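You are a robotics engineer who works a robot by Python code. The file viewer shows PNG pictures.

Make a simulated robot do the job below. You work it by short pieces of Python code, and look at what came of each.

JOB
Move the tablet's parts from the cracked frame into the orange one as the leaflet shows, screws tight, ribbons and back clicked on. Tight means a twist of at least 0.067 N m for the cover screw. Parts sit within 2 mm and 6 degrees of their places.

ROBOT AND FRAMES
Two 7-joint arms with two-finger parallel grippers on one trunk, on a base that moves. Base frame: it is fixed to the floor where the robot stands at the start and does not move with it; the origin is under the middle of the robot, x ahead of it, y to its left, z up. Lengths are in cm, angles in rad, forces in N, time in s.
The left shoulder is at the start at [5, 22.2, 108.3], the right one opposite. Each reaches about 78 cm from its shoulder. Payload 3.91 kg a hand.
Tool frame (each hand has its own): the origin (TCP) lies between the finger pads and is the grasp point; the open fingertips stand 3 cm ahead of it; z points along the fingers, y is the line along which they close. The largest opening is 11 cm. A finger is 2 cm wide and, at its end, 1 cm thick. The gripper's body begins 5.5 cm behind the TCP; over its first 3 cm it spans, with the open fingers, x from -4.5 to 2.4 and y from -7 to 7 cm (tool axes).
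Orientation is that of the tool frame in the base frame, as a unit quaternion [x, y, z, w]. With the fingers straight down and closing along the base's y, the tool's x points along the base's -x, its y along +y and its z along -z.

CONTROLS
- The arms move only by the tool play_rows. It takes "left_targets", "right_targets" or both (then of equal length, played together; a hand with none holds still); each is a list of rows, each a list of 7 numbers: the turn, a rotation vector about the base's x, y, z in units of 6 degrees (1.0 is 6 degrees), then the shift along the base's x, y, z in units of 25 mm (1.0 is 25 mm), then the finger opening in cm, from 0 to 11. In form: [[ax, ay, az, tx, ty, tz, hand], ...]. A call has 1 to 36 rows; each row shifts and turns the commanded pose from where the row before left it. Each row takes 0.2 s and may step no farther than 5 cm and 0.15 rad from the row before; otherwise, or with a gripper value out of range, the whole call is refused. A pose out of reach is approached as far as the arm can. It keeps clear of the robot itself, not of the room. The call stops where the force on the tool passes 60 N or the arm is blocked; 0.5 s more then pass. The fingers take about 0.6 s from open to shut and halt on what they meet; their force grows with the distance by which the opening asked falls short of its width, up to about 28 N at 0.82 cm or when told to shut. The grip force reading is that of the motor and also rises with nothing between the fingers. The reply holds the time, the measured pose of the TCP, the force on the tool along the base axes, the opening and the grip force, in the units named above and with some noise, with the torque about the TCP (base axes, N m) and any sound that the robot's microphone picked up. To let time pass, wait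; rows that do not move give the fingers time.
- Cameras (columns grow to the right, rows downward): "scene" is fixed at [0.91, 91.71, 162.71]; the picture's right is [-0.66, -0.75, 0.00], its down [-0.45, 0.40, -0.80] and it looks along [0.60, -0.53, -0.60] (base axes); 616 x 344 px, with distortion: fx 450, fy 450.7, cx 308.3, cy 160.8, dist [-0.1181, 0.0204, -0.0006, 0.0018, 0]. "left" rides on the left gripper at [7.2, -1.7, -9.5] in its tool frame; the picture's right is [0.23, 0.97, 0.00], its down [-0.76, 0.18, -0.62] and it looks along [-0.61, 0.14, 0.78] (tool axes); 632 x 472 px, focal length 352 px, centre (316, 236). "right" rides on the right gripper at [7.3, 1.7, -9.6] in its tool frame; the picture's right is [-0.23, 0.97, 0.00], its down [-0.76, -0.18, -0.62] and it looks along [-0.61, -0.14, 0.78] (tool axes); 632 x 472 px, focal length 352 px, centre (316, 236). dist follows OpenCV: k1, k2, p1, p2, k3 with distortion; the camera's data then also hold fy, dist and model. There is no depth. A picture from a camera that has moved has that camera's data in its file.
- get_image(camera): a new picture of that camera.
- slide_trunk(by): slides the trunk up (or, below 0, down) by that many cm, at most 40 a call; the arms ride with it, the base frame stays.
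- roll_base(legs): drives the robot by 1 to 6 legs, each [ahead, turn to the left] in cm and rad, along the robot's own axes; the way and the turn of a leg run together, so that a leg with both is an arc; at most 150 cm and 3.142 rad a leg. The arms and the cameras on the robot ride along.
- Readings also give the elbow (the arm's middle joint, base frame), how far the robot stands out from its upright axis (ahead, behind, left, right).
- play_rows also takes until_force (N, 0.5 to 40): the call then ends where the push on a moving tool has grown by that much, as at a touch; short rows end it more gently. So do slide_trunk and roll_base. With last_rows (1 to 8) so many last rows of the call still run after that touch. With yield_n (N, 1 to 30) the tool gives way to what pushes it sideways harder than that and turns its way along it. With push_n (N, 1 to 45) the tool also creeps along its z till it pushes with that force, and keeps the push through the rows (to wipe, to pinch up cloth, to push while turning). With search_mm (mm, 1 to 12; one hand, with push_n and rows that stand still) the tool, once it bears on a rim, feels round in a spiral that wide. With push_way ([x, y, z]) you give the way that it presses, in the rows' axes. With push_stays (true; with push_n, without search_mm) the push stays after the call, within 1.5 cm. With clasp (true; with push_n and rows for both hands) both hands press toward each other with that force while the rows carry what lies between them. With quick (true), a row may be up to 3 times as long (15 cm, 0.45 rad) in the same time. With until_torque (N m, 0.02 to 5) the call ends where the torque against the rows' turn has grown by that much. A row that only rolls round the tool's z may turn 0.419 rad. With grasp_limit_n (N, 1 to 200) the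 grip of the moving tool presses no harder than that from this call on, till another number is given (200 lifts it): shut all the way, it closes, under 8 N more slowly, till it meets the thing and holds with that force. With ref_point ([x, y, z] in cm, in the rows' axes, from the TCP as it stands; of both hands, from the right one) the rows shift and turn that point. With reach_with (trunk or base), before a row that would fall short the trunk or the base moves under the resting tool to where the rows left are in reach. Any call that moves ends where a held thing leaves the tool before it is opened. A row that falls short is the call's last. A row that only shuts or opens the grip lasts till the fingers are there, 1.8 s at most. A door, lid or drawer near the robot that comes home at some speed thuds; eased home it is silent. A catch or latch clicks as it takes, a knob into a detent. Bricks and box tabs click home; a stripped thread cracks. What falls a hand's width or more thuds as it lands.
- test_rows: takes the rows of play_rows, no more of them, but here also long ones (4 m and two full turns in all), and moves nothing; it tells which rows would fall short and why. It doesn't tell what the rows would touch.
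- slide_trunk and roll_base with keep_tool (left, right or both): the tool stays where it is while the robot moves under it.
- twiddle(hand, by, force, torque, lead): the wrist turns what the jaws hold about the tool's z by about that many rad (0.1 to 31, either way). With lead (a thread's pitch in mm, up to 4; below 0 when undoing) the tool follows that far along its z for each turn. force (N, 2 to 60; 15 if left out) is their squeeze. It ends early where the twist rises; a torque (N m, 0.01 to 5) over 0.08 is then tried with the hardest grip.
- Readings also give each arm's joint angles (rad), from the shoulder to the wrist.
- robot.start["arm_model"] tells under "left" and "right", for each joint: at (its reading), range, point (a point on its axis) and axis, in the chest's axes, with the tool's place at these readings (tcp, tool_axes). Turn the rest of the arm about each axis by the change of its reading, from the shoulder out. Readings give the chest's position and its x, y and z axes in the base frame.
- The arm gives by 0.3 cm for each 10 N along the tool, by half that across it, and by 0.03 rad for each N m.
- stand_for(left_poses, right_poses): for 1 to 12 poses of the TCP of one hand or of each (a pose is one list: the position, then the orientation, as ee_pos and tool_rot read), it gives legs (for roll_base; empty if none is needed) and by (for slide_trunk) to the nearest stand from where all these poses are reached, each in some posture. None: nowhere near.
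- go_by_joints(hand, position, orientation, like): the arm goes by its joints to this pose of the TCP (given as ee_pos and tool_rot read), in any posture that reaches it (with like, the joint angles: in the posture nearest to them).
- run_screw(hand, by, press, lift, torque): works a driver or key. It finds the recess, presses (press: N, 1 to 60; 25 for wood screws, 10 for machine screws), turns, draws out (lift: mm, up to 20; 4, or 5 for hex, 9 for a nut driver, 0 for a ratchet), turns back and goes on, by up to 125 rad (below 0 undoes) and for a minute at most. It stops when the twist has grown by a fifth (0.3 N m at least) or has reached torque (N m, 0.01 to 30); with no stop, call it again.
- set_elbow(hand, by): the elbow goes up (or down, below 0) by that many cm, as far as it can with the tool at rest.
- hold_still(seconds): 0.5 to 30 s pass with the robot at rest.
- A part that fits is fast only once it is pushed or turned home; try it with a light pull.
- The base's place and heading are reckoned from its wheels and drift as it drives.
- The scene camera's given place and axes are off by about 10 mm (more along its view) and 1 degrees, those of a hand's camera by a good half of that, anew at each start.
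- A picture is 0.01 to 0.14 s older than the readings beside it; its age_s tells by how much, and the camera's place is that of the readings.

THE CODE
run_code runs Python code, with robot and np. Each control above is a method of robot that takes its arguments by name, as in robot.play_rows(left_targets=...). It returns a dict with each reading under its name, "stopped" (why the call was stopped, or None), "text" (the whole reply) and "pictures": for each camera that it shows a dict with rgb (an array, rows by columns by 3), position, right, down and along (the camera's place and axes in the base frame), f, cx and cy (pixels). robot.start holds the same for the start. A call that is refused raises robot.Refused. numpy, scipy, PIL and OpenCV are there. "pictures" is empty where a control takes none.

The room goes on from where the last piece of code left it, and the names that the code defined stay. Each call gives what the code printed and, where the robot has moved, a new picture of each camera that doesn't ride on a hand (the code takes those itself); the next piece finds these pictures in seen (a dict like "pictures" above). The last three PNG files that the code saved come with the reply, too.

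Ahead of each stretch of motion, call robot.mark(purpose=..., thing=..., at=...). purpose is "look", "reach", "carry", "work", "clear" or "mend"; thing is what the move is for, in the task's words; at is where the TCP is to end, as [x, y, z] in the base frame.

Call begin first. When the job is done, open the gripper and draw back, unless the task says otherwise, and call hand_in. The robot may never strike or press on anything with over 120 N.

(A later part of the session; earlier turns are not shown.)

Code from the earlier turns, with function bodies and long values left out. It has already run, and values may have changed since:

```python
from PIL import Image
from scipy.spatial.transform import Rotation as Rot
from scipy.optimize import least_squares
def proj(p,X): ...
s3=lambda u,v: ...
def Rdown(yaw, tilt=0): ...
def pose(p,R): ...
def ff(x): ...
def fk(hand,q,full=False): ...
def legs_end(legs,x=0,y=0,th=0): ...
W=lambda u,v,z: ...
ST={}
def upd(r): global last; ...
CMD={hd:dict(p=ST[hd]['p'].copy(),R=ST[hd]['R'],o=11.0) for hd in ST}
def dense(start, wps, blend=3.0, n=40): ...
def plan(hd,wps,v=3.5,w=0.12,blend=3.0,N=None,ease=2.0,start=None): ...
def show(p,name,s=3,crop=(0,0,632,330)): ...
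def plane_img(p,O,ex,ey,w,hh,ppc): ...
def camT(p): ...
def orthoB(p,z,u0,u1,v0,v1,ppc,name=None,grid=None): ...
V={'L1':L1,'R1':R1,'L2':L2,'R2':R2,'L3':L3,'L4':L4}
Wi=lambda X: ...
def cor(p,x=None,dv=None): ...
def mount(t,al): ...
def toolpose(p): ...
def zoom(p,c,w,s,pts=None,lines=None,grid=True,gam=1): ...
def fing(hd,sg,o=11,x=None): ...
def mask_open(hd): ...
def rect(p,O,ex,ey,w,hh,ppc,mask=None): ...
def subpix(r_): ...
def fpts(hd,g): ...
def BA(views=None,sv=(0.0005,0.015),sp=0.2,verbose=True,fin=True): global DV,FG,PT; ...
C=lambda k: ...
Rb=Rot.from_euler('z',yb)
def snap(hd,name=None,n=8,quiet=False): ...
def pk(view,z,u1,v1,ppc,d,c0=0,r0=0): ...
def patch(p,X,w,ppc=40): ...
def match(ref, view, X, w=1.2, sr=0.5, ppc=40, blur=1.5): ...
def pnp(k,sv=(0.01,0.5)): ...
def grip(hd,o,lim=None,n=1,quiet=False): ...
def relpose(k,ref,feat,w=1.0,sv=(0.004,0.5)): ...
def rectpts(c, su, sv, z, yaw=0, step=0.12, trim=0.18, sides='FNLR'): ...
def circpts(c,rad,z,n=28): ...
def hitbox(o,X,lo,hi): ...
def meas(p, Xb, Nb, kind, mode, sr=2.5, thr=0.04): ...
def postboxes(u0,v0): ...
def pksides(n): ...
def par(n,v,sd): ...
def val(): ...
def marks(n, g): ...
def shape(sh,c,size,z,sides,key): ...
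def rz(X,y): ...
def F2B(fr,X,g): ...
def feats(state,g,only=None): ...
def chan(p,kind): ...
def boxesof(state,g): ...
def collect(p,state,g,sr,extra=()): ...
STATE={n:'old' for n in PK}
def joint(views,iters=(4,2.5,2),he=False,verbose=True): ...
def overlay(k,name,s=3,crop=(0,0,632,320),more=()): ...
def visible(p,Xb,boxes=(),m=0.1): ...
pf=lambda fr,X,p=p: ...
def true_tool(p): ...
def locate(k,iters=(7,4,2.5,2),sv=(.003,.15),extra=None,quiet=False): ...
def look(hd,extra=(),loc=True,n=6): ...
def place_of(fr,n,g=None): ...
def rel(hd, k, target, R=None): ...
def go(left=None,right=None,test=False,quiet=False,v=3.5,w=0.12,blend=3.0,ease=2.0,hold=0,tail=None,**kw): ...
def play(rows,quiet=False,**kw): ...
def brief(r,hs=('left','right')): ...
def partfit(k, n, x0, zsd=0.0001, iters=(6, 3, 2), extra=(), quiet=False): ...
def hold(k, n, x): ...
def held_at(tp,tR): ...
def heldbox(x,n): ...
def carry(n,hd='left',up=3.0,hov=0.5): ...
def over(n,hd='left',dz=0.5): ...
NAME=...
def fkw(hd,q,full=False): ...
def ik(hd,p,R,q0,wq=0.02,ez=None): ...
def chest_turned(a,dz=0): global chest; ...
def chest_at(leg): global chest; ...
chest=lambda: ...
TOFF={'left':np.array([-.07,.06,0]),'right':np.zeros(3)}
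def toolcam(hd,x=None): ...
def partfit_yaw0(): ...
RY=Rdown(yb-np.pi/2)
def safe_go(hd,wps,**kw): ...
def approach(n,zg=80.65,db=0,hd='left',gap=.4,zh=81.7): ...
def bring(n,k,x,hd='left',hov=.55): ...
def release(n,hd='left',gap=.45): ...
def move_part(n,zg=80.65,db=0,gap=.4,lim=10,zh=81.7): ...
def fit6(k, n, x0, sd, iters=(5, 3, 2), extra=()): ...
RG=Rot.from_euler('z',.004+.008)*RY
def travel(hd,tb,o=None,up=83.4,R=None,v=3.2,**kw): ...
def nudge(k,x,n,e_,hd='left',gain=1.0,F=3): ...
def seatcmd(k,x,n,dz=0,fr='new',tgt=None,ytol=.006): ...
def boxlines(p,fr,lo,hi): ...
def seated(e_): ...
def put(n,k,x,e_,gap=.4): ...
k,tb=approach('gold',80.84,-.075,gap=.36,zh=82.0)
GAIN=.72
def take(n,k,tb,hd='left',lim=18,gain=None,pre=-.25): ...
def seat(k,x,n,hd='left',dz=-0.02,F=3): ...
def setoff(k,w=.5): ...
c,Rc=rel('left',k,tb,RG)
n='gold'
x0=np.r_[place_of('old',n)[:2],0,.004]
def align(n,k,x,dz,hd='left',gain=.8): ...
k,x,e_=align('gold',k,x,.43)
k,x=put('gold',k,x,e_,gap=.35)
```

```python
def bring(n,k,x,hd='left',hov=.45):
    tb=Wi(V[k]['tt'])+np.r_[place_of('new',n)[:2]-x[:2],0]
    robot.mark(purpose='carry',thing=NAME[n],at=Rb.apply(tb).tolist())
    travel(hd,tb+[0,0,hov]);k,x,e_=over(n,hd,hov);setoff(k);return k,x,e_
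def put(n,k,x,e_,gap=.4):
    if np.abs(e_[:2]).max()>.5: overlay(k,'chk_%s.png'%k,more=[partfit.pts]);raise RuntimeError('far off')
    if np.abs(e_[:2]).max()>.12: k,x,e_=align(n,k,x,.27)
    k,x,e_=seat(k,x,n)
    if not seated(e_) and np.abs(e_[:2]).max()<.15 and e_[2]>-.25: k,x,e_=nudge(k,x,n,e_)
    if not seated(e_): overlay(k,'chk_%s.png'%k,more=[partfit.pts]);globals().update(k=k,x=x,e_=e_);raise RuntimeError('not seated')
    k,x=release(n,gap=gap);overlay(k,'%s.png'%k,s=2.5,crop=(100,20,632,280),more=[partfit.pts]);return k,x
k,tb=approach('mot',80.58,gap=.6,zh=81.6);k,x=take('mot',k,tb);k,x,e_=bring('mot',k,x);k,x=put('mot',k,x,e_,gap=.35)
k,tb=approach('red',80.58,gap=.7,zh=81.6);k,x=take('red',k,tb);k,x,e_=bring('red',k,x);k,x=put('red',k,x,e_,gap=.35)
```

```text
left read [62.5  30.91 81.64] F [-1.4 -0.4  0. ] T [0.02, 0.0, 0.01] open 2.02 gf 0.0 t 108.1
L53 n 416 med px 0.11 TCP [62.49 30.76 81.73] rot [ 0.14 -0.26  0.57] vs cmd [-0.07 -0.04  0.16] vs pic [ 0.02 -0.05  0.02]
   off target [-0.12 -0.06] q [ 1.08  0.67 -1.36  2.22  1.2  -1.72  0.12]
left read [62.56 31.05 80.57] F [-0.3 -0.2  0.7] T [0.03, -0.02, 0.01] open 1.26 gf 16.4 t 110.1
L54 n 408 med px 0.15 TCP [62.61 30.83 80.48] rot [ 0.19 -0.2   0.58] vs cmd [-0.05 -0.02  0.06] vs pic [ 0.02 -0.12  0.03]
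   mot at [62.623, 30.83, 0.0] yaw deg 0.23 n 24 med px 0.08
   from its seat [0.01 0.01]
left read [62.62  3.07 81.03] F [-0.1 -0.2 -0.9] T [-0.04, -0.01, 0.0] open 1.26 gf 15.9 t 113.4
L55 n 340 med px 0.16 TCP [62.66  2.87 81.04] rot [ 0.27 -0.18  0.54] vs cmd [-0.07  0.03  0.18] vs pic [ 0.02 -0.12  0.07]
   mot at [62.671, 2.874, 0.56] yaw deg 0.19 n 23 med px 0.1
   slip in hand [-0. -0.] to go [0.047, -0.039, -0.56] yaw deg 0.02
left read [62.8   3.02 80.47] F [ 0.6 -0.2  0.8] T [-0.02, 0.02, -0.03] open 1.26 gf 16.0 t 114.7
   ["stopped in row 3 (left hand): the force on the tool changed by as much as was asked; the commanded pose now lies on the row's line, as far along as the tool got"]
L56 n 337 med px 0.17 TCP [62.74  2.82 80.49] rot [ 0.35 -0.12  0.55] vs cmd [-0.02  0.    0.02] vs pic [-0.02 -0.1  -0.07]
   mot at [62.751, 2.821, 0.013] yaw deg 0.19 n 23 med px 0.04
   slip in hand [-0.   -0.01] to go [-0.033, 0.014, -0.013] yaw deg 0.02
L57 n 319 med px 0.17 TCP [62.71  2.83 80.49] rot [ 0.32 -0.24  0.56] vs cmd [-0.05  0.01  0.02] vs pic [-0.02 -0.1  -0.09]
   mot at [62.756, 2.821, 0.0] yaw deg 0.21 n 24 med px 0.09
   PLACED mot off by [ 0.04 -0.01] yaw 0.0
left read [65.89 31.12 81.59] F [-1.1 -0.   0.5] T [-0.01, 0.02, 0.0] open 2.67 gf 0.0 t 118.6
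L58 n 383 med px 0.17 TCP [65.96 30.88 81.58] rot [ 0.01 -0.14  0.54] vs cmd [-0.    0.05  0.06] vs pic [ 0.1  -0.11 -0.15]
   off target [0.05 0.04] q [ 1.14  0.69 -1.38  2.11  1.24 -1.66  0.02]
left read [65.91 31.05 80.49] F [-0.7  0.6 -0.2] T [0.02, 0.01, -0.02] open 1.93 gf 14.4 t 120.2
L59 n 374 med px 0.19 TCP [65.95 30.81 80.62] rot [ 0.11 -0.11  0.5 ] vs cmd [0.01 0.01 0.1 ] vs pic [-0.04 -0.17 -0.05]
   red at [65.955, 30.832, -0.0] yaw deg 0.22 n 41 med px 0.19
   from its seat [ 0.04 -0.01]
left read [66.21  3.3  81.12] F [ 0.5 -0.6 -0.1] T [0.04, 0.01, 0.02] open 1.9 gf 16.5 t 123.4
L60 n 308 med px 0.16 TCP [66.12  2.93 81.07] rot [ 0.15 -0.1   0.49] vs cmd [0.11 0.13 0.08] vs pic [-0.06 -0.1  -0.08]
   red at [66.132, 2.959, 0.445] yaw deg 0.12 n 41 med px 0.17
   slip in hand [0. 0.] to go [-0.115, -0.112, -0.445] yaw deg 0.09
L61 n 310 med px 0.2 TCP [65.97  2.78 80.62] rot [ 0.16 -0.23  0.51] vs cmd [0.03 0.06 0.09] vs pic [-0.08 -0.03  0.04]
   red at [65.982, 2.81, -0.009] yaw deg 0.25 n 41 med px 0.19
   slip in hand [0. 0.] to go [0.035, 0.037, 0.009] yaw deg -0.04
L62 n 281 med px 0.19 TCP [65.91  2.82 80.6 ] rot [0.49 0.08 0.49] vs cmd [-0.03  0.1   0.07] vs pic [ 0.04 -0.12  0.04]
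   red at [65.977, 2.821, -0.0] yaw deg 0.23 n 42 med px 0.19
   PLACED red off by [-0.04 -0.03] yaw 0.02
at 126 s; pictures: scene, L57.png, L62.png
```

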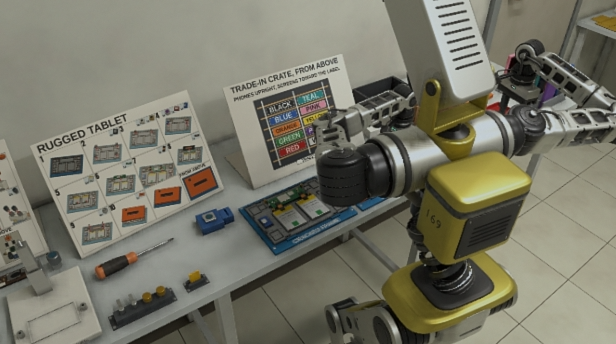

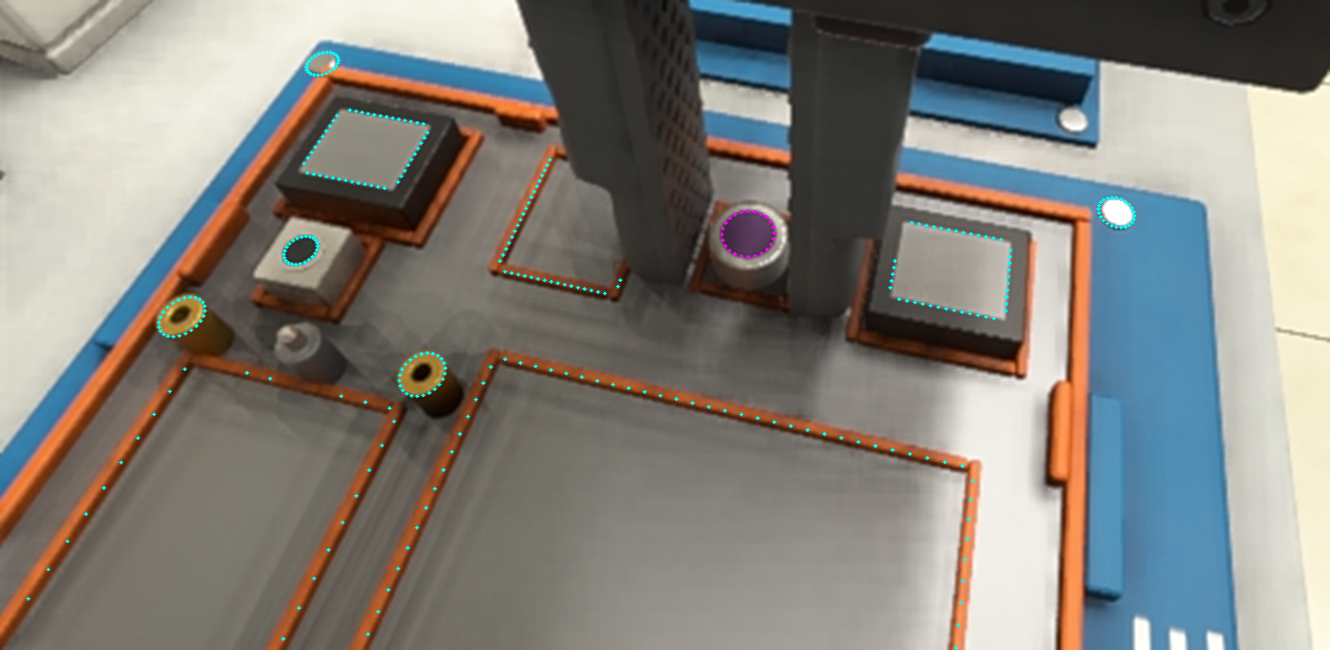

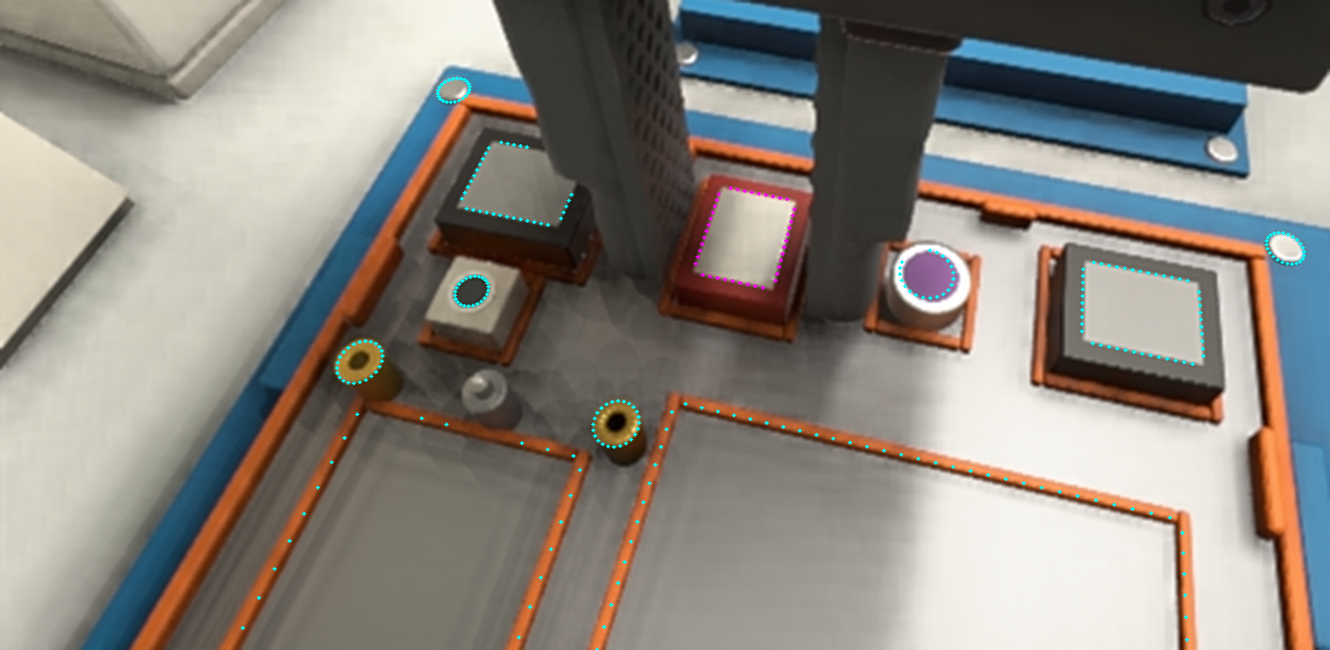

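```python
wps=[(W(66,2.8,83.4),None,None,2),(W(64.55,50.25,83.4),None,None,2),(W(64.55,50.25,80.4),None,None,0),(W(64.55,50.25,83.4),None,None,2),(W(64.65,22.2,83.4),None,None,2),(W(64.65,22.2,80.4),None,None)]
t=go(left=wps,test=True,v=4)
assert 'every row' in t['text']
def take_thin(n,k,tb,hd='left',lim=18):
    c,Rc=rel(hd,k,tb,RG);c[:2]=CMD[hd]['p'][:2]+GAIN*(c[:2]-CMD[hd]['p'][:2])
    if np.degrees((Rc*CMD[hd]['R'].inv()).magnitude())<.55: Rc=CMD[hd]['R']
    p0=CMD[hd]['p'].copy();o=CMD[hd]['o']
    rows=np.vstack([plan(hd,[(np.r_[c[:2],p0[2]-.25],Rc,None,.01),(c+[0,0,.25],Rc,None)],.4,.12,3,None,0)[0]]+[[0,0,0,0,0,-.1/2.5,o]]*5)
    r=play({hd:rows},until_force=2.5)
    k=look(hd);return k
k,tb=approach('blue',80.38,gap=.45,zh=81.5)
k=take_thin('blue',k,tb);overlay(k,'%s.png'%k,s=5,crop=(180,60,480,230))
```

```text
24 rows; every row is in reach
left read [64.52 50.33 81.44] F [-0.1  0.5 -0.1] T [-0.01, 0.0, -0.02] open 4.12 gf 0.1 t 129.9
L63 n 294 med px 0.2 TCP [64.67 50.12 81.44] rot [0.23 0.11 0.64] vs cmd [ 0.14 -0.02  0.02] vs pic [ 0.09 -0.28 -0.1 ]
   off target [ 0.13 -0.11] q [ 1.01  1.43 -1.31  2.32  1.31 -1.41 -0.45]
left read [64.52 50.46 80.21] F [ 0.6  0.6 -0.3] T [-0.04, -0.03, -0.05] open 4.12 gf 0.6 t 132.3
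   ["stopped in row 8 (left hand): the force on the tool changed by as much as was asked; the commanded pose now lies on the row's line, as far along as the tool got"]
L64 n 279 med px 0.23 TCP [64.53 50.23 80.16] rot [0.24 0.05 0.67] vs cmd [ 0.11  0.01 -0.05] vs pic [ 0.12  0.11 -0.03]
at 132 s; pictures: scene, L64.png
```

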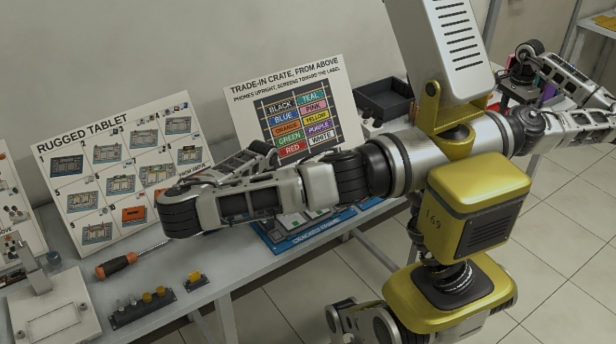

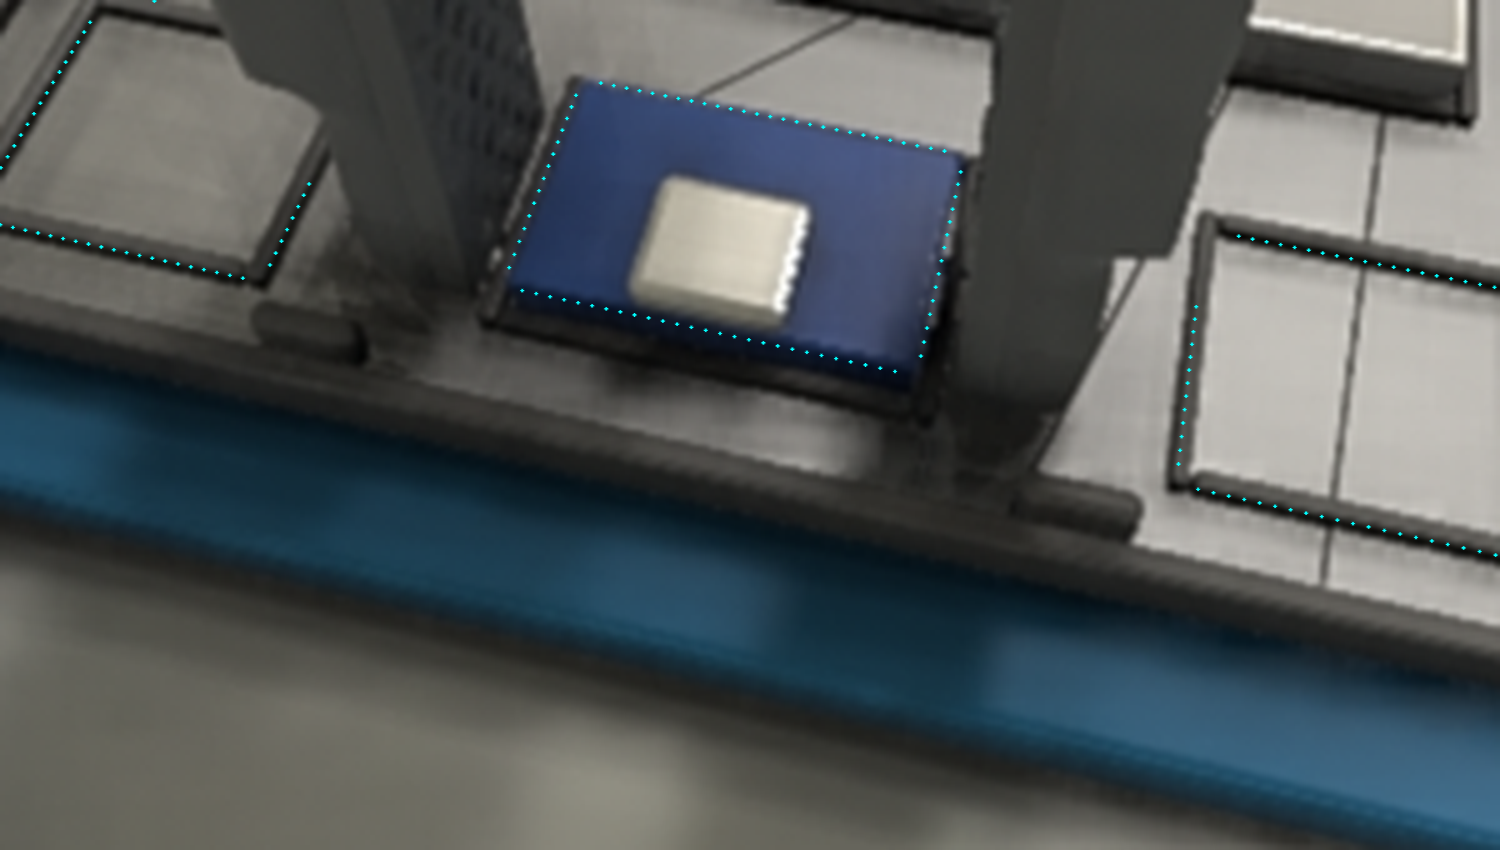

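```python
def close_on(n,hd='left',lim=18):
    grip(hd,0,lim);STATE[n]='hand';x0=np.r_[place_of('old',n)[:2],0,.004]
    k=look(hd,extra=heldbox(x0,n));setoff(k);x=partfit(k,n,x0);print('   from its seat',x[:2]-x0[:2]);hold(k,n,x);return k,x
go(left=[(CMD['left']['p']+[0,0,.23],None,None)],ease=0,quiet=True)
k=look('left');print('rise',V[k]['tt'][2]-V['L64']['tt'][2])
if V[k]['tt'][2]-V['L64']['tt'][2]>.17:
    k,x=close_on('blue')
    if 3.4<ST['left']['o']<3.62:
        k,x,e_=bring('blue',k,x);overlay(k,'%s.png'%k,s=5,crop=(180,60,480,230),more=[partfit.pts])
```

```text
L65 n 279 med px 0.2 TCP [64.49 50.25 80.49] rot [0.28 0.21 0.54] vs cmd [0.07 0.03 0.05] vs pic [ 0.05 -0.06  0.01]
rise 0.3219211129814141
left read [64.45 50.5  80.49] F [1.7 0.4 0.4] T [0.02, -0.02, 0.0] open 3.53 gf 16.3 t 133.9
L66 n 248 med px 0.18 TCP [64.49 50.24 80.48] rot [ 0.26 -0.07  0.66] vs cmd [0.07 0.02 0.04] vs pic [ 0.02 -0.07  0.01]
   blue at [64.485, 50.216, -0.0] yaw deg 0.66 n 55 med px 0.08
   from its seat [-0.05 -0.02]
left read [64.8  22.56 80.93] F [-0.1  0.1 -0.8] T [0.02, 0.0, -0.01] open 3.53 gf 16.7 t 137.1
L67 n 281 med px 0.19 TCP [64.81 22.27 80.9 ] rot [0.03 0.21 0.46] vs cmd [0.23 0.02 0.01] vs pic [ 0.1  -0.11 -0.09]
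   blue at [64.778, 22.239, 0.417] yaw deg 0.69 n 51 med px 0.09
   slip in hand [-0.01  0.01] to go [-0.132, 0.003, -0.417] yaw deg -0.48
at 137 s; pictures: scene, L67.png
```

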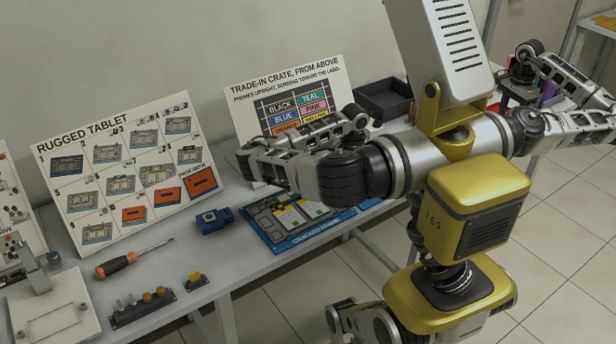

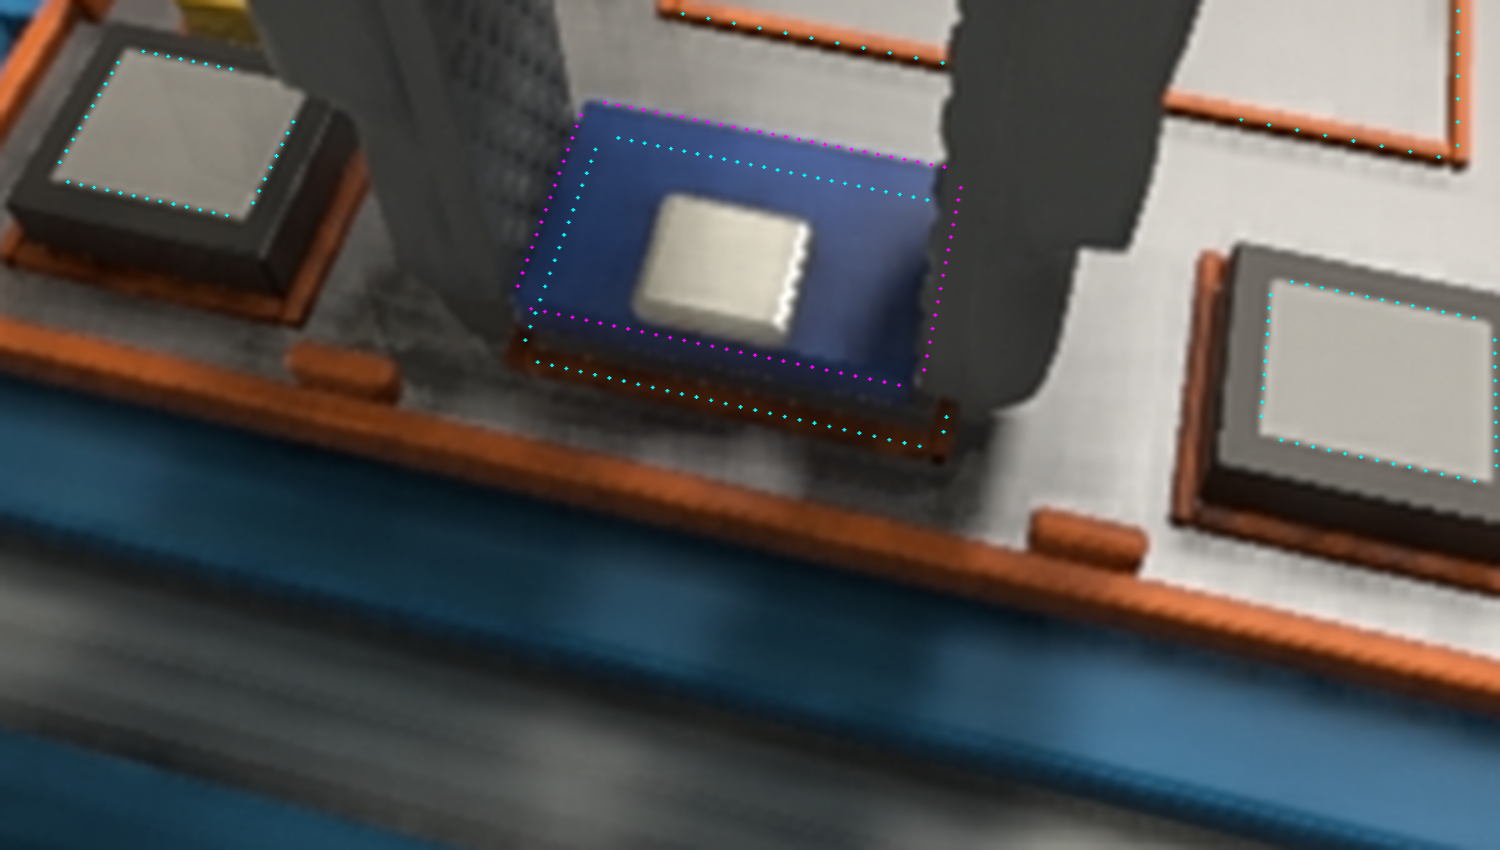

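```python
k,x=put('blue',k,x,e_,gap=.4)
RG=Rot.from_euler('z',.005)*RY
def crop_at(k,X,w=(110,80),s=8,lines=None,gam=.65):
    return zoom(C(k),proj(C(k),Rb.apply(X))[0],w,s,lines=lines,gam=gam,grid=False)[::-1,::-1]
g=val();oL=F2B('old',[2.2,3.8,78.1],g)[0];oR=F2B('old',[2.2,-3.8,78.1],g)[0]
Image.fromarray(np.vstack([np.hstack([crop_at('L13',oL),crop_at('L13',oR)]),np.hstack([crop_at('L38',oR),crop_at('L32',oL)])])).save('rib1.png')
```

```text
L68 n 281 med px 0.25 TCP [64.72 22.32 80.73] rot [ 0.05  0.22 -0.05] vs cmd [ 0.24  0.07 -0.  ] vs pic [ 0.1  -0.03 -0.04]
   blue at [64.684, 22.29, 0.255] yaw deg 0.13 n 52 med px 0.09
   slip in hand [-0.01  0.01] to go [-0.038, -0.048, -0.255] yaw deg 0.08
L69 n 281 med px 0.24 TCP [64.62 22.27 80.57] rot [ 0.03  0.2  -0.01] vs cmd [0.17 0.06 0.1 ] vs pic [ 0.07 -0.17 -0.03]
   blue at [64.589, 22.243, 0.087] yaw deg 0.25 n 57 med px 0.11
   slip in hand [-0.01  0.01] to go [0.057, -0.001, -0.087] yaw deg -0.03
L70 n 244 med px 0.21 TCP [64.53 22.24 80.5 ] rot [ 0.05  0.21 -0.05] vs cmd [0.08 0.03 0.03] vs pic [ 0.06 -0.13  0.13]
   blue at [64.614, 22.394, -0.0] yaw deg 0.18 n 59 med px 0.17
   PLACED blue off by [-0.03  0.15] yaw -0.04
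at 140 s; pictures: scene, L70.png, rib1.png
```

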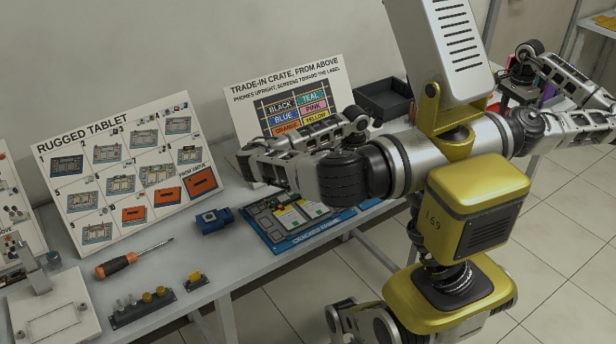

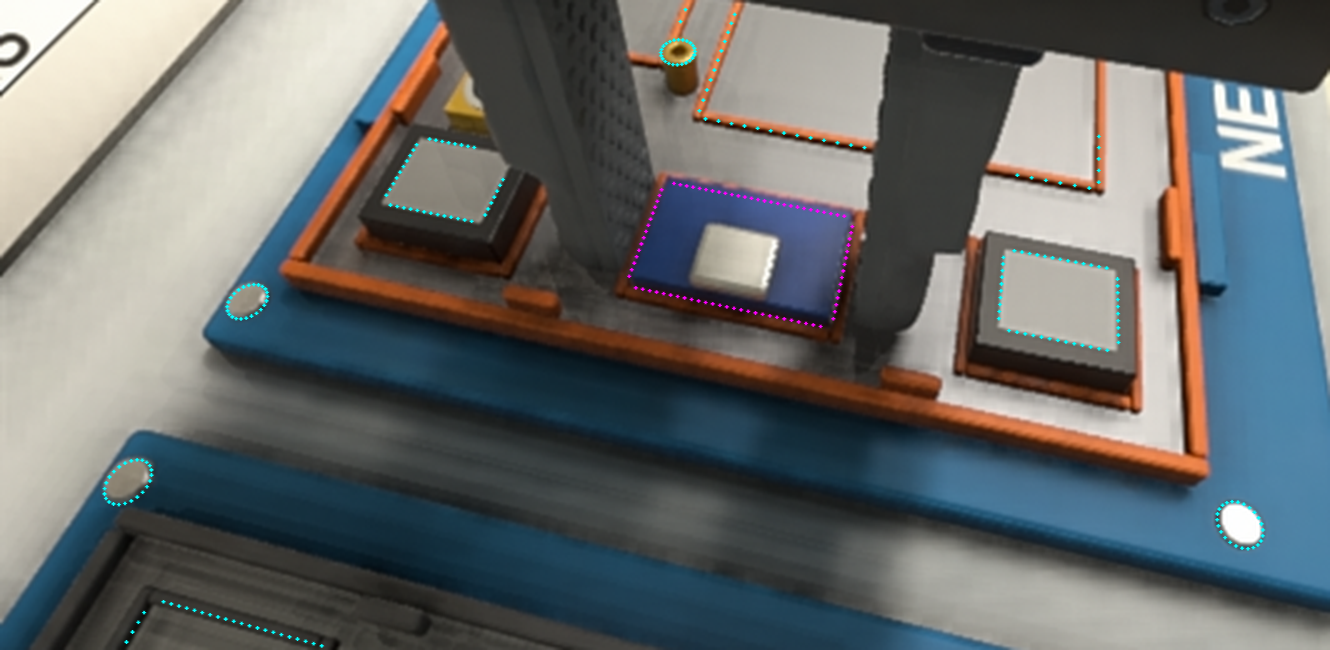

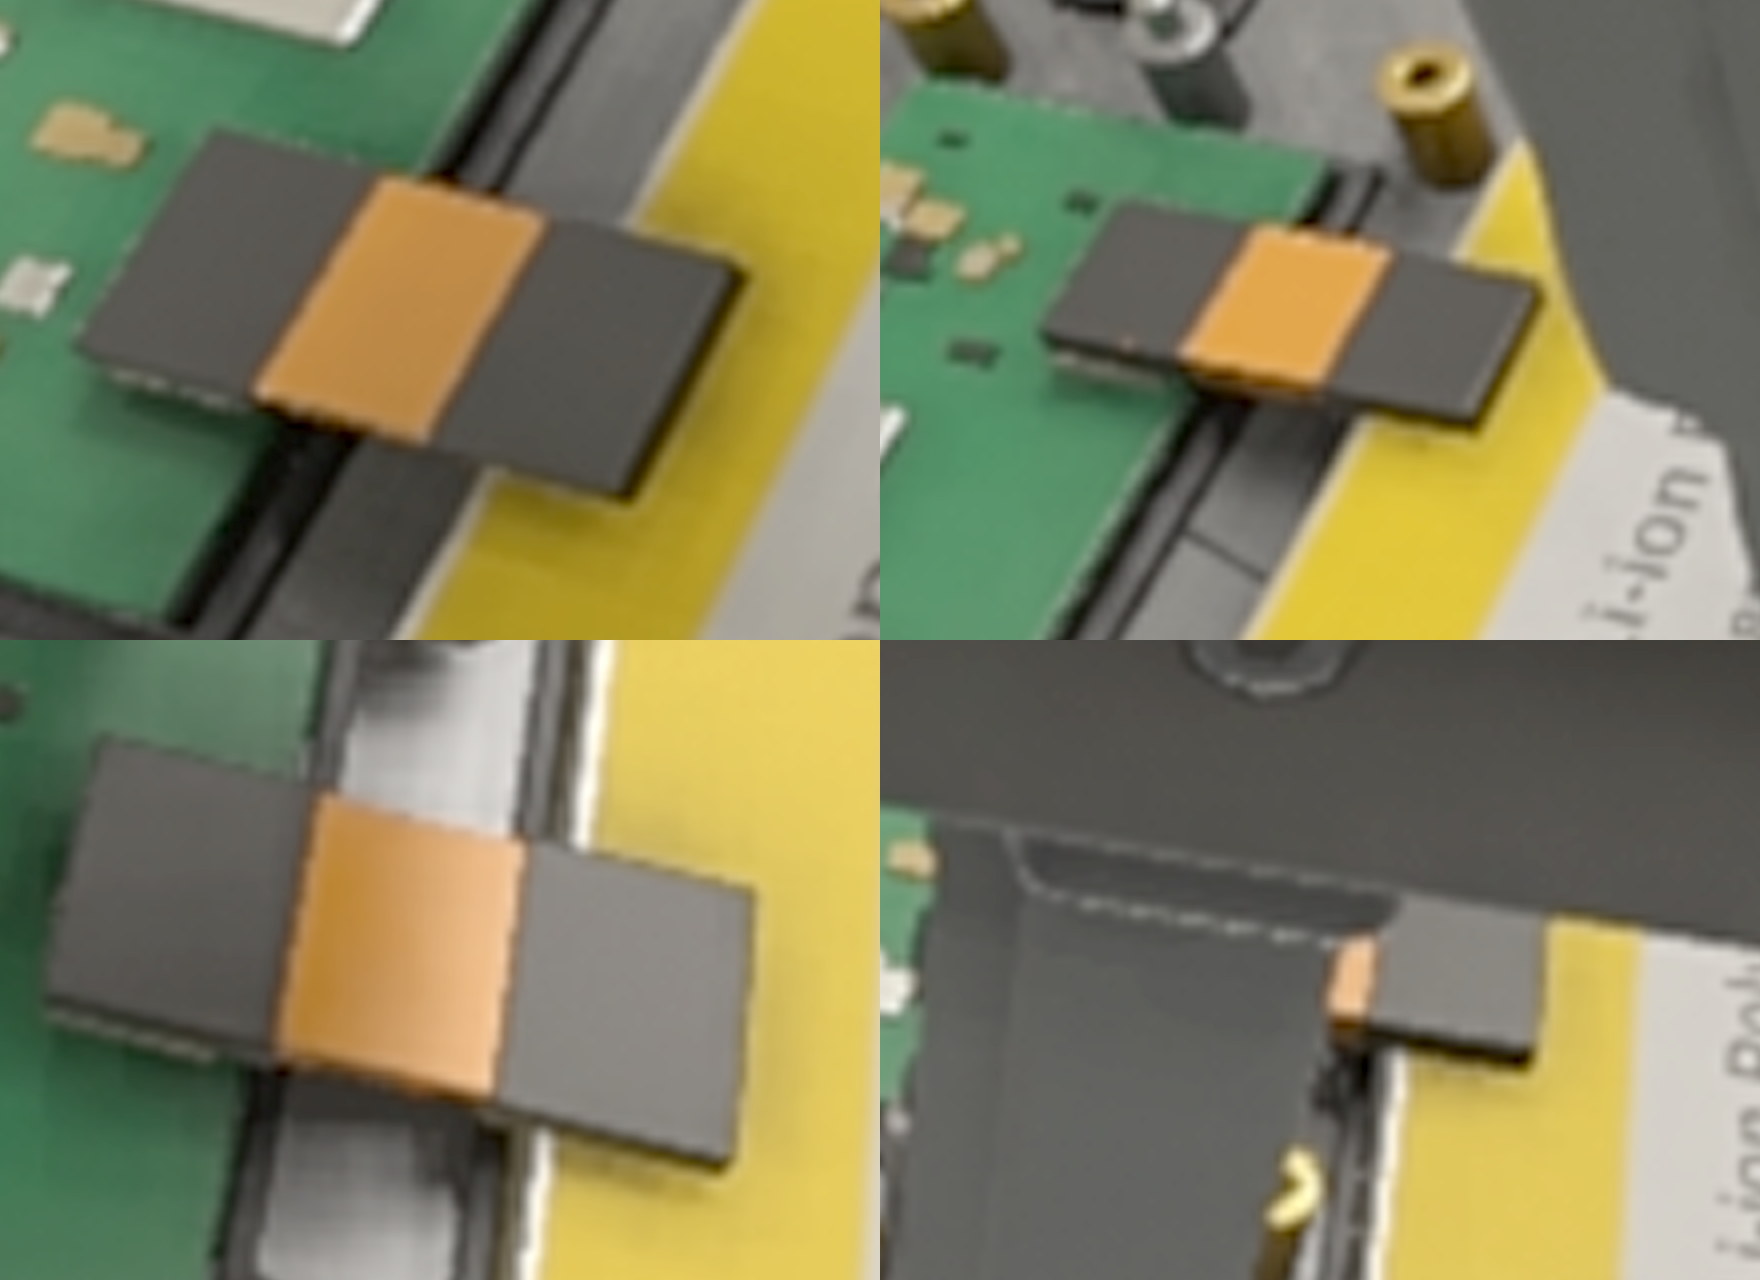

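```python
for kk in ('L66','L69','L70'):
    fit6(kk,'blue',[*(place_of('new' if kk!='L66' else 'old','blue')[:2]),0.03,0,0,0],np.array([1,1,.08,1,.3,.3]))
ims=[]
for kk,fr in (('L64','old'),('L69','new'),('L70','new')):
    L,c_=boxlines(C(kk),fr,(-1.8,8.6,77.21),(1.8,10.8,77.71));ims.append(zoom(C(kk),c_,(120,80),7,lines=L,gam=.5,grid=False)[::-1,::-1])
    ims.append(zoom(C(kk),c_,(120,80),7,gam=.5,grid=False)[::-1,::-1])
Image.fromarray(np.vstack([np.hstack(ims[0:2]),np.hstack(ims[2:4]),np.hstack(ims[4:6])])).save('blue.png')
```

```text
blue [64.516, 50.207, -0.045] deg [-1.79 -9.68  5.64] med px 0.07
   blue [64.613, 22.243, 0.057] deg [ -1.42 -12.28   5.37] med px 0.16
   blue [64.59, 22.34, 0.074] deg [-1.14 -5.39  3.01] med px 0.13
at 140 s; pictures: blue.png
```

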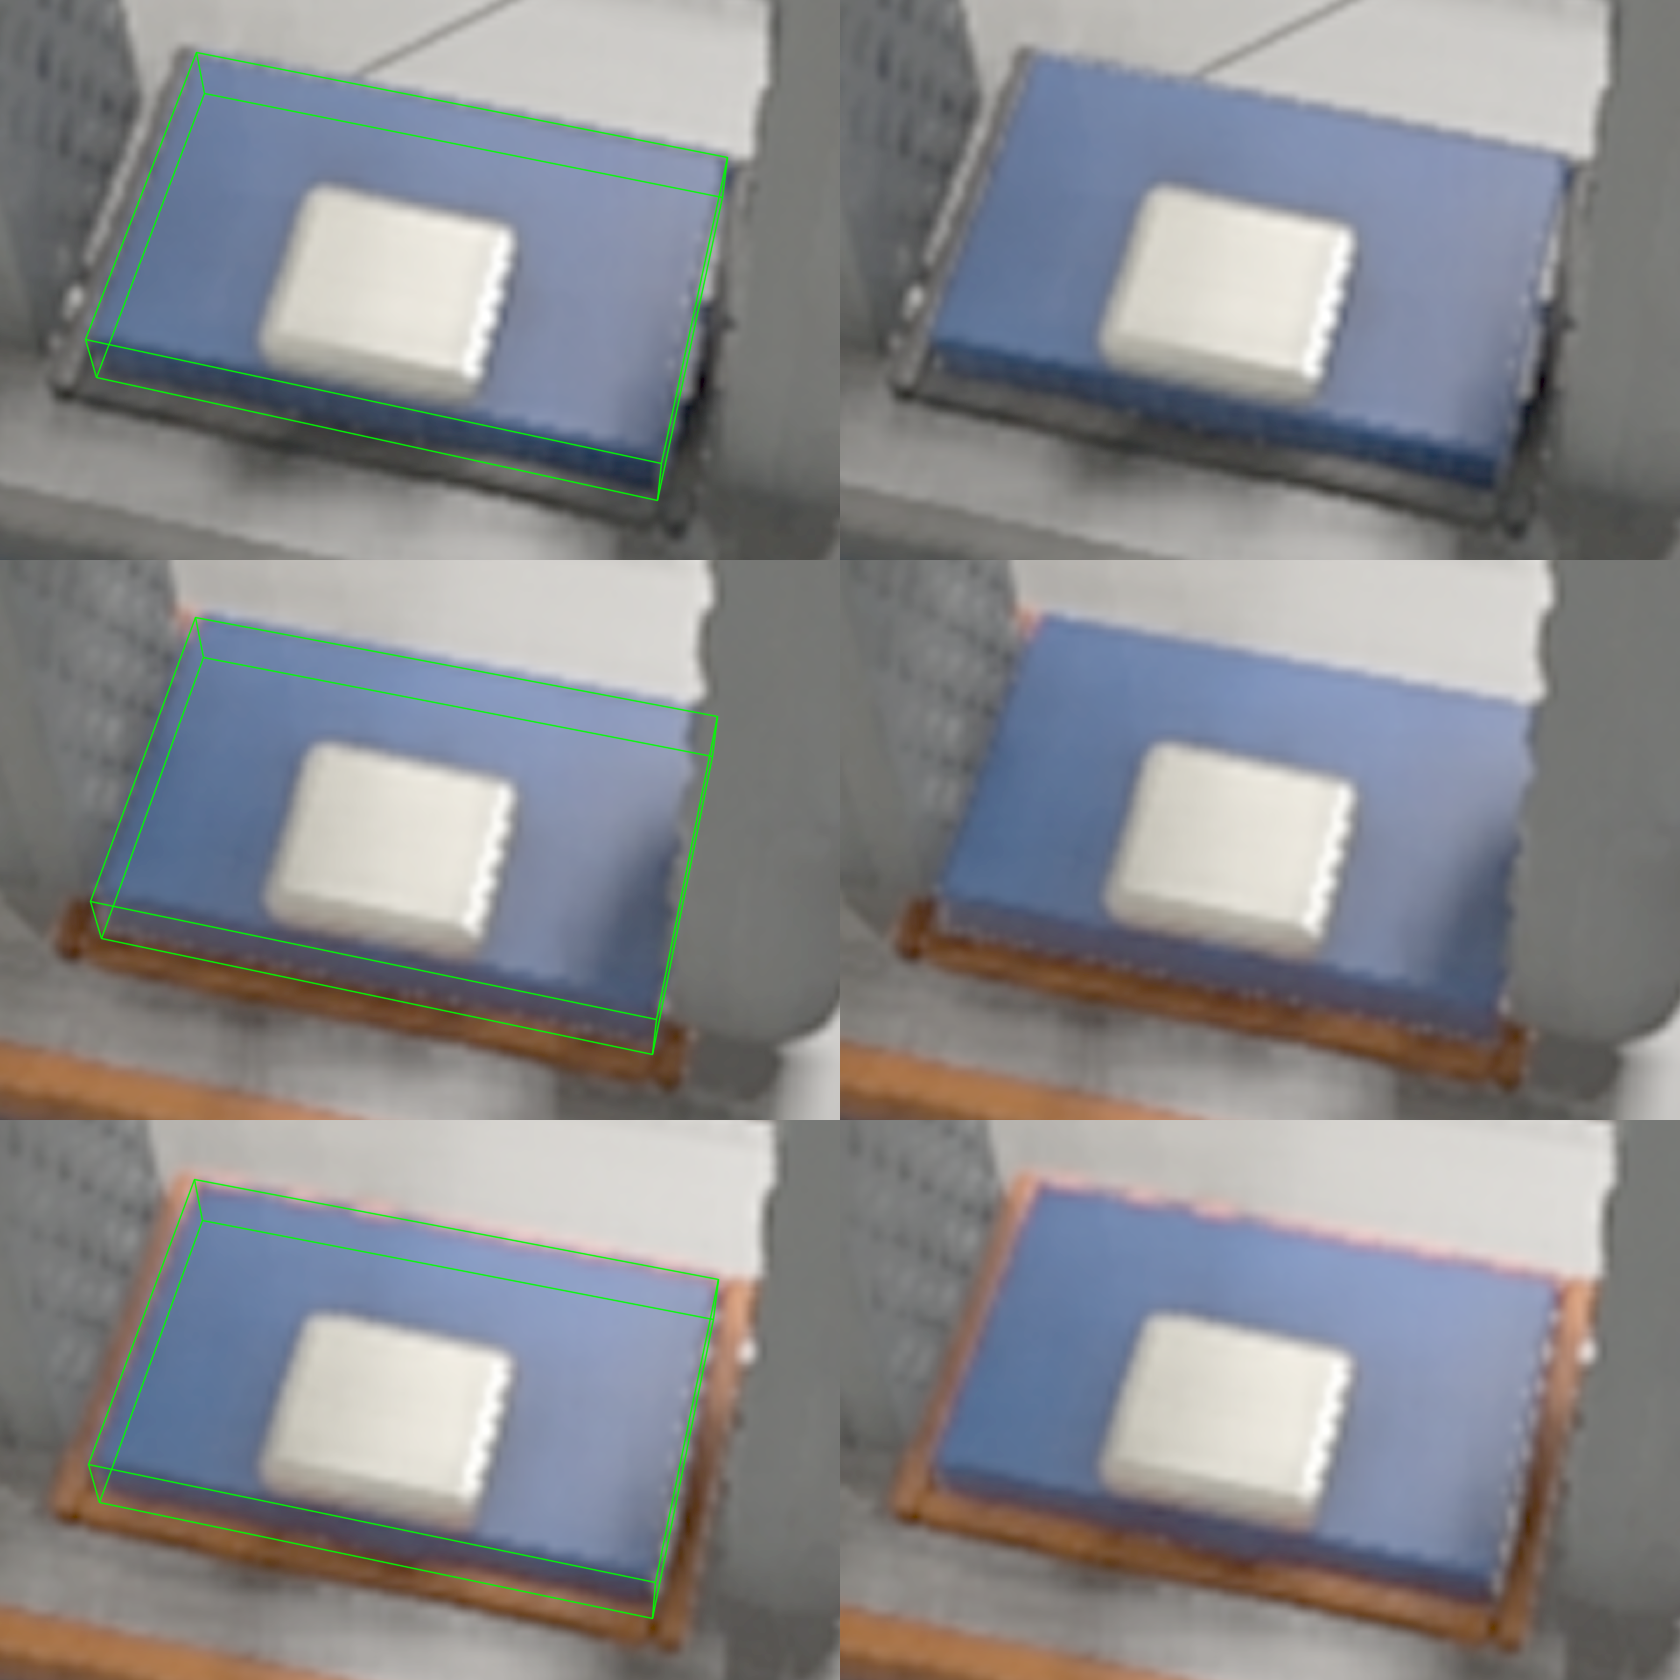

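```python
def shifted(k,fr_from,fr_to):
    # the camera of view k, moved as if frame fr_from stood where fr_to stands
    g=val();p=dict(C(k));d=Rb.apply([g[fr_to+'U']-g[fr_from+'U'],g[fr_to+'V']-g[fr_from+'V'],0]);p['position']=p['position']+d;return p
J=Rb.apply(F2B('new',[0,10.15,78.02],g)[0])
Y,mx=match(shifted('L64','old','new'),C('L70'),J,w=1.7,sr=.4);print('jack offset',Wi(Y-J),mx)
STATE['blue_off']=None
# ribbon: orange middle as its mark
def fit_rect(views,x0,sd,ch,sides='FNLR',iters=(6,3,2),mode=1):
    x=np.array(x0,float);L,N_=rectpts(np.zeros(2),x[3],x[4],0,step=.1,trim=.12,sides=sides);L=L[:,:2]/x[3:5]
    P_=lambda x:rz(np.c_[L*x[3:5],np.zeros(len(L))],x[5])+x[:3]
    for sr in iters:
        D=[]
        for k in views:
            p=C(k);uv,nn,ok=meas(p,P_(x),N_,ch,mode,sr,.04);ok&=visible(p,P_(x),m=.02);D.append((p,ok,uv[ok],nn[ok]))
        s=least_squares(lambda x:np.r_[np.concatenate([((proj(p,Rb.apply(P_(x)[ok]))-uv)*nn).sum(1) for p,ok,uv,nn in D if ok.any()])/.3,(x-x0)/sd],x,loss='cauchy');x=s.x
    print(x.round(3).tolist(),[int(d[1].sum()) for d in D],(np.median(abs(s.fun[:-6]))*.3).round(2));return x
xr=fit_rect(['L13','L38','L39','L24','L26','L53','L58','L18'],[*F2B('old',[2.3,-3.8,0],g)[0][:2],78.2,1.0,1.2,.004],np.array([1,1,1,1,1,.05]),'or')
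xl=fit_rect(['L13','L43','L32'],[*F2B('old',[2.3,3.8,0],g)[0][:2],xr[2],xr[3],xr[4],.004],np.array([1,1,.01,.01,.01,.05]),'or')
B2F=lambda fr,X:rz(np.atleast_2d(X)-[val()[fr+'U'],val()[fr+'V'],0],-val()[fr+'Y'])[0]
print(B2F('old',xr[:3]),B2F('old',xl[:3]))
ims=[]
for kk,xx in (('L13',xl),('L13',xr),('L38',xr),('L53',xr)):
    f=B2F('old',xx[:3]);L,c_=boxlines(C(kk),'old',(f[0]-1.7,f[1]-.6,xx[2]-.25),(f[0]+1.7,f[1]+.6,xx[2]));ims.append(zoom(C(kk),c_,(120,80),7,lines=L,gam=.5,grid=False)[::-1,::-1])
Image.fromarray(np.vstack([np.hstack(ims[:2]),np.hstack(ims[2:])])).save('rib2.png')
```

```text
jack offset [-0.01 -0.    0.  ] 0.9917560815811157
[66.946, 36.774, 78.238, 1.14, 1.277, 0.009] [33, 36, 36, 21, 13, 33, 35, 36] 0.24
[66.912, 44.352, 78.237, 1.171, 1.355, 0.008] [38, 26, 0] 0.15
[ 2.36 -3.77 78.24] [ 2.35  3.81 78.24]
at 140 s; pictures: rib2.png
```

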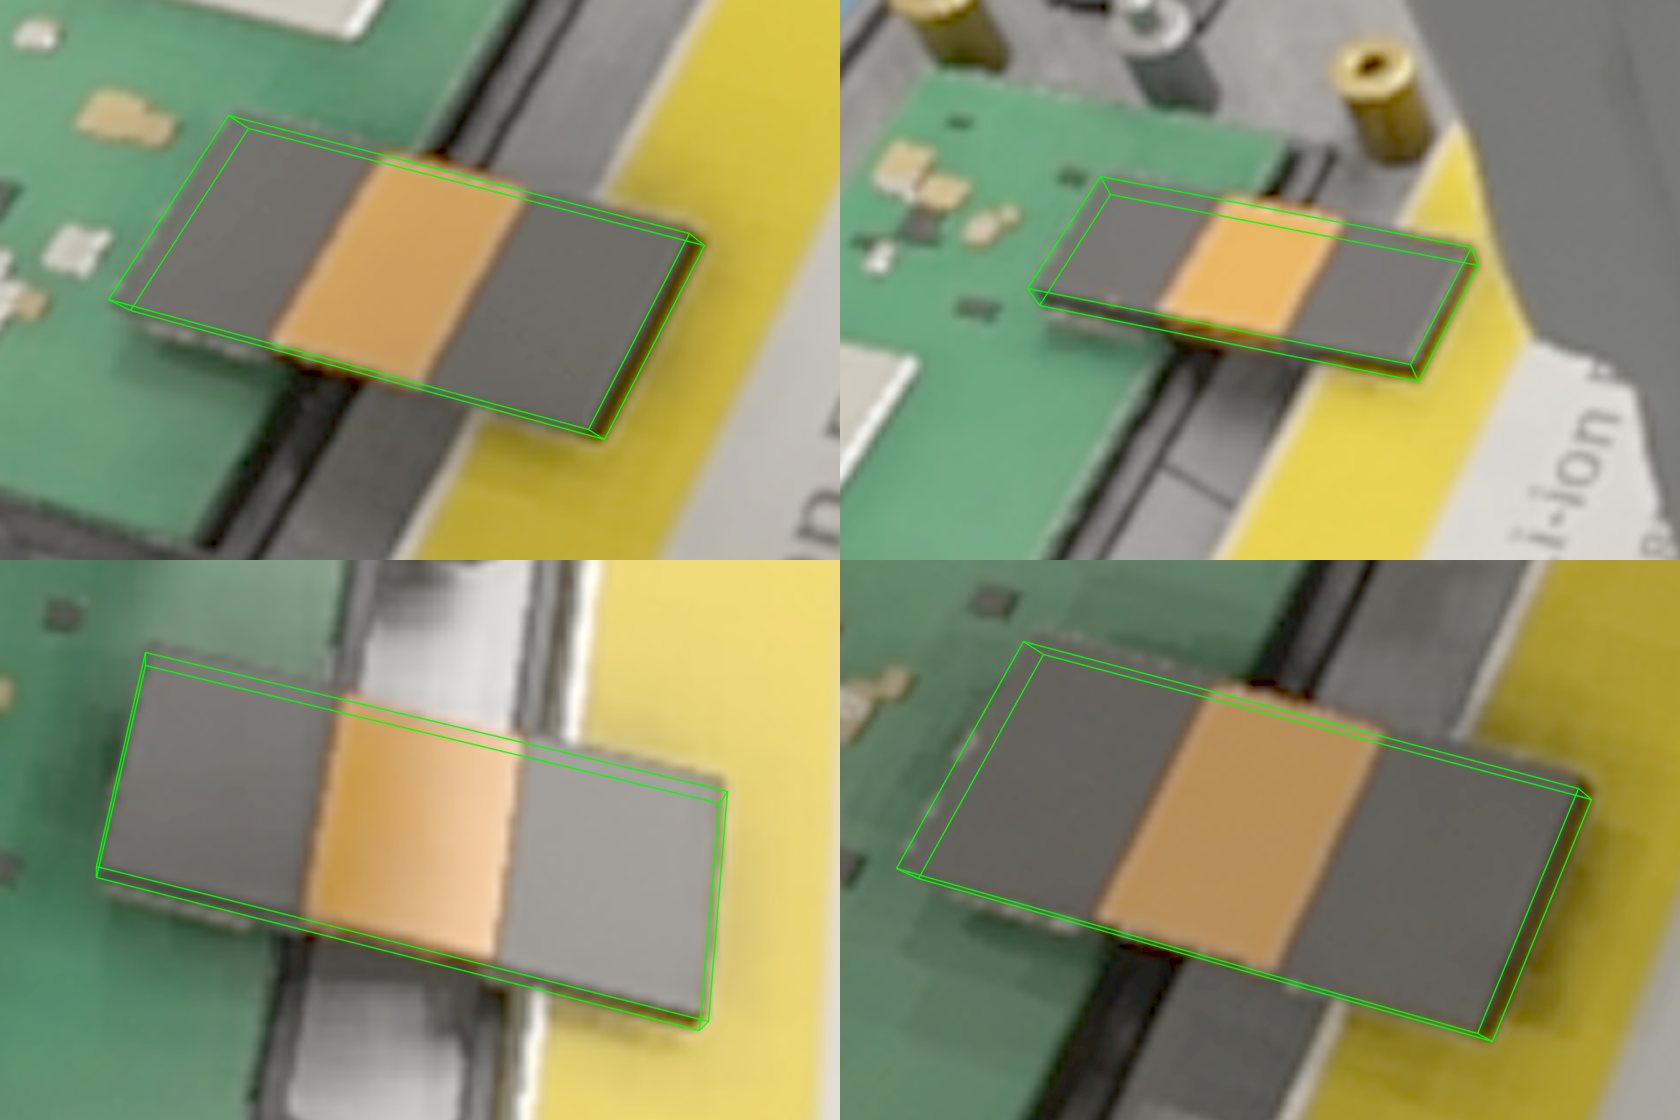

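```python
xr=fit_rect(['L13','L38','L39','L24','L26','L53','L58','L18'],[*F2B('old',[2.35,-3.8,0],g)[0][:2],78.23,1.14,1.2,.004],np.array([1,1,1,1,1,.05]),'bl',mode=-1)
xl=fit_rect(['L13','L43'],[*F2B('old',[2.35,3.8,0],g)[0][:2],xr[2],xr[3],xr[4],.004],np.array([1,1,.003,.003,.003,.05]),'bl',mode=-1)
print(B2F('old',xr[:3]),B2F('old',xl[:3]))
a=orthoB(C('L13'),77.9,65,73,33.5,47.5,100,None,1);Image.fromarray(a).save('board.png')
```

```text
[66.942, 36.753, 78.245, 1.052, 1.218, 0.006] [38, 38, 38, 23, 15, 38, 38, 38] 0.1
[66.908, 44.351, 78.244, 1.054, 1.236, 0.002] [36, 23] 0.08
[ 2.35 -3.79 78.24] [ 2.35  3.81 78.24]
at 140 s; pictures: board.png
```

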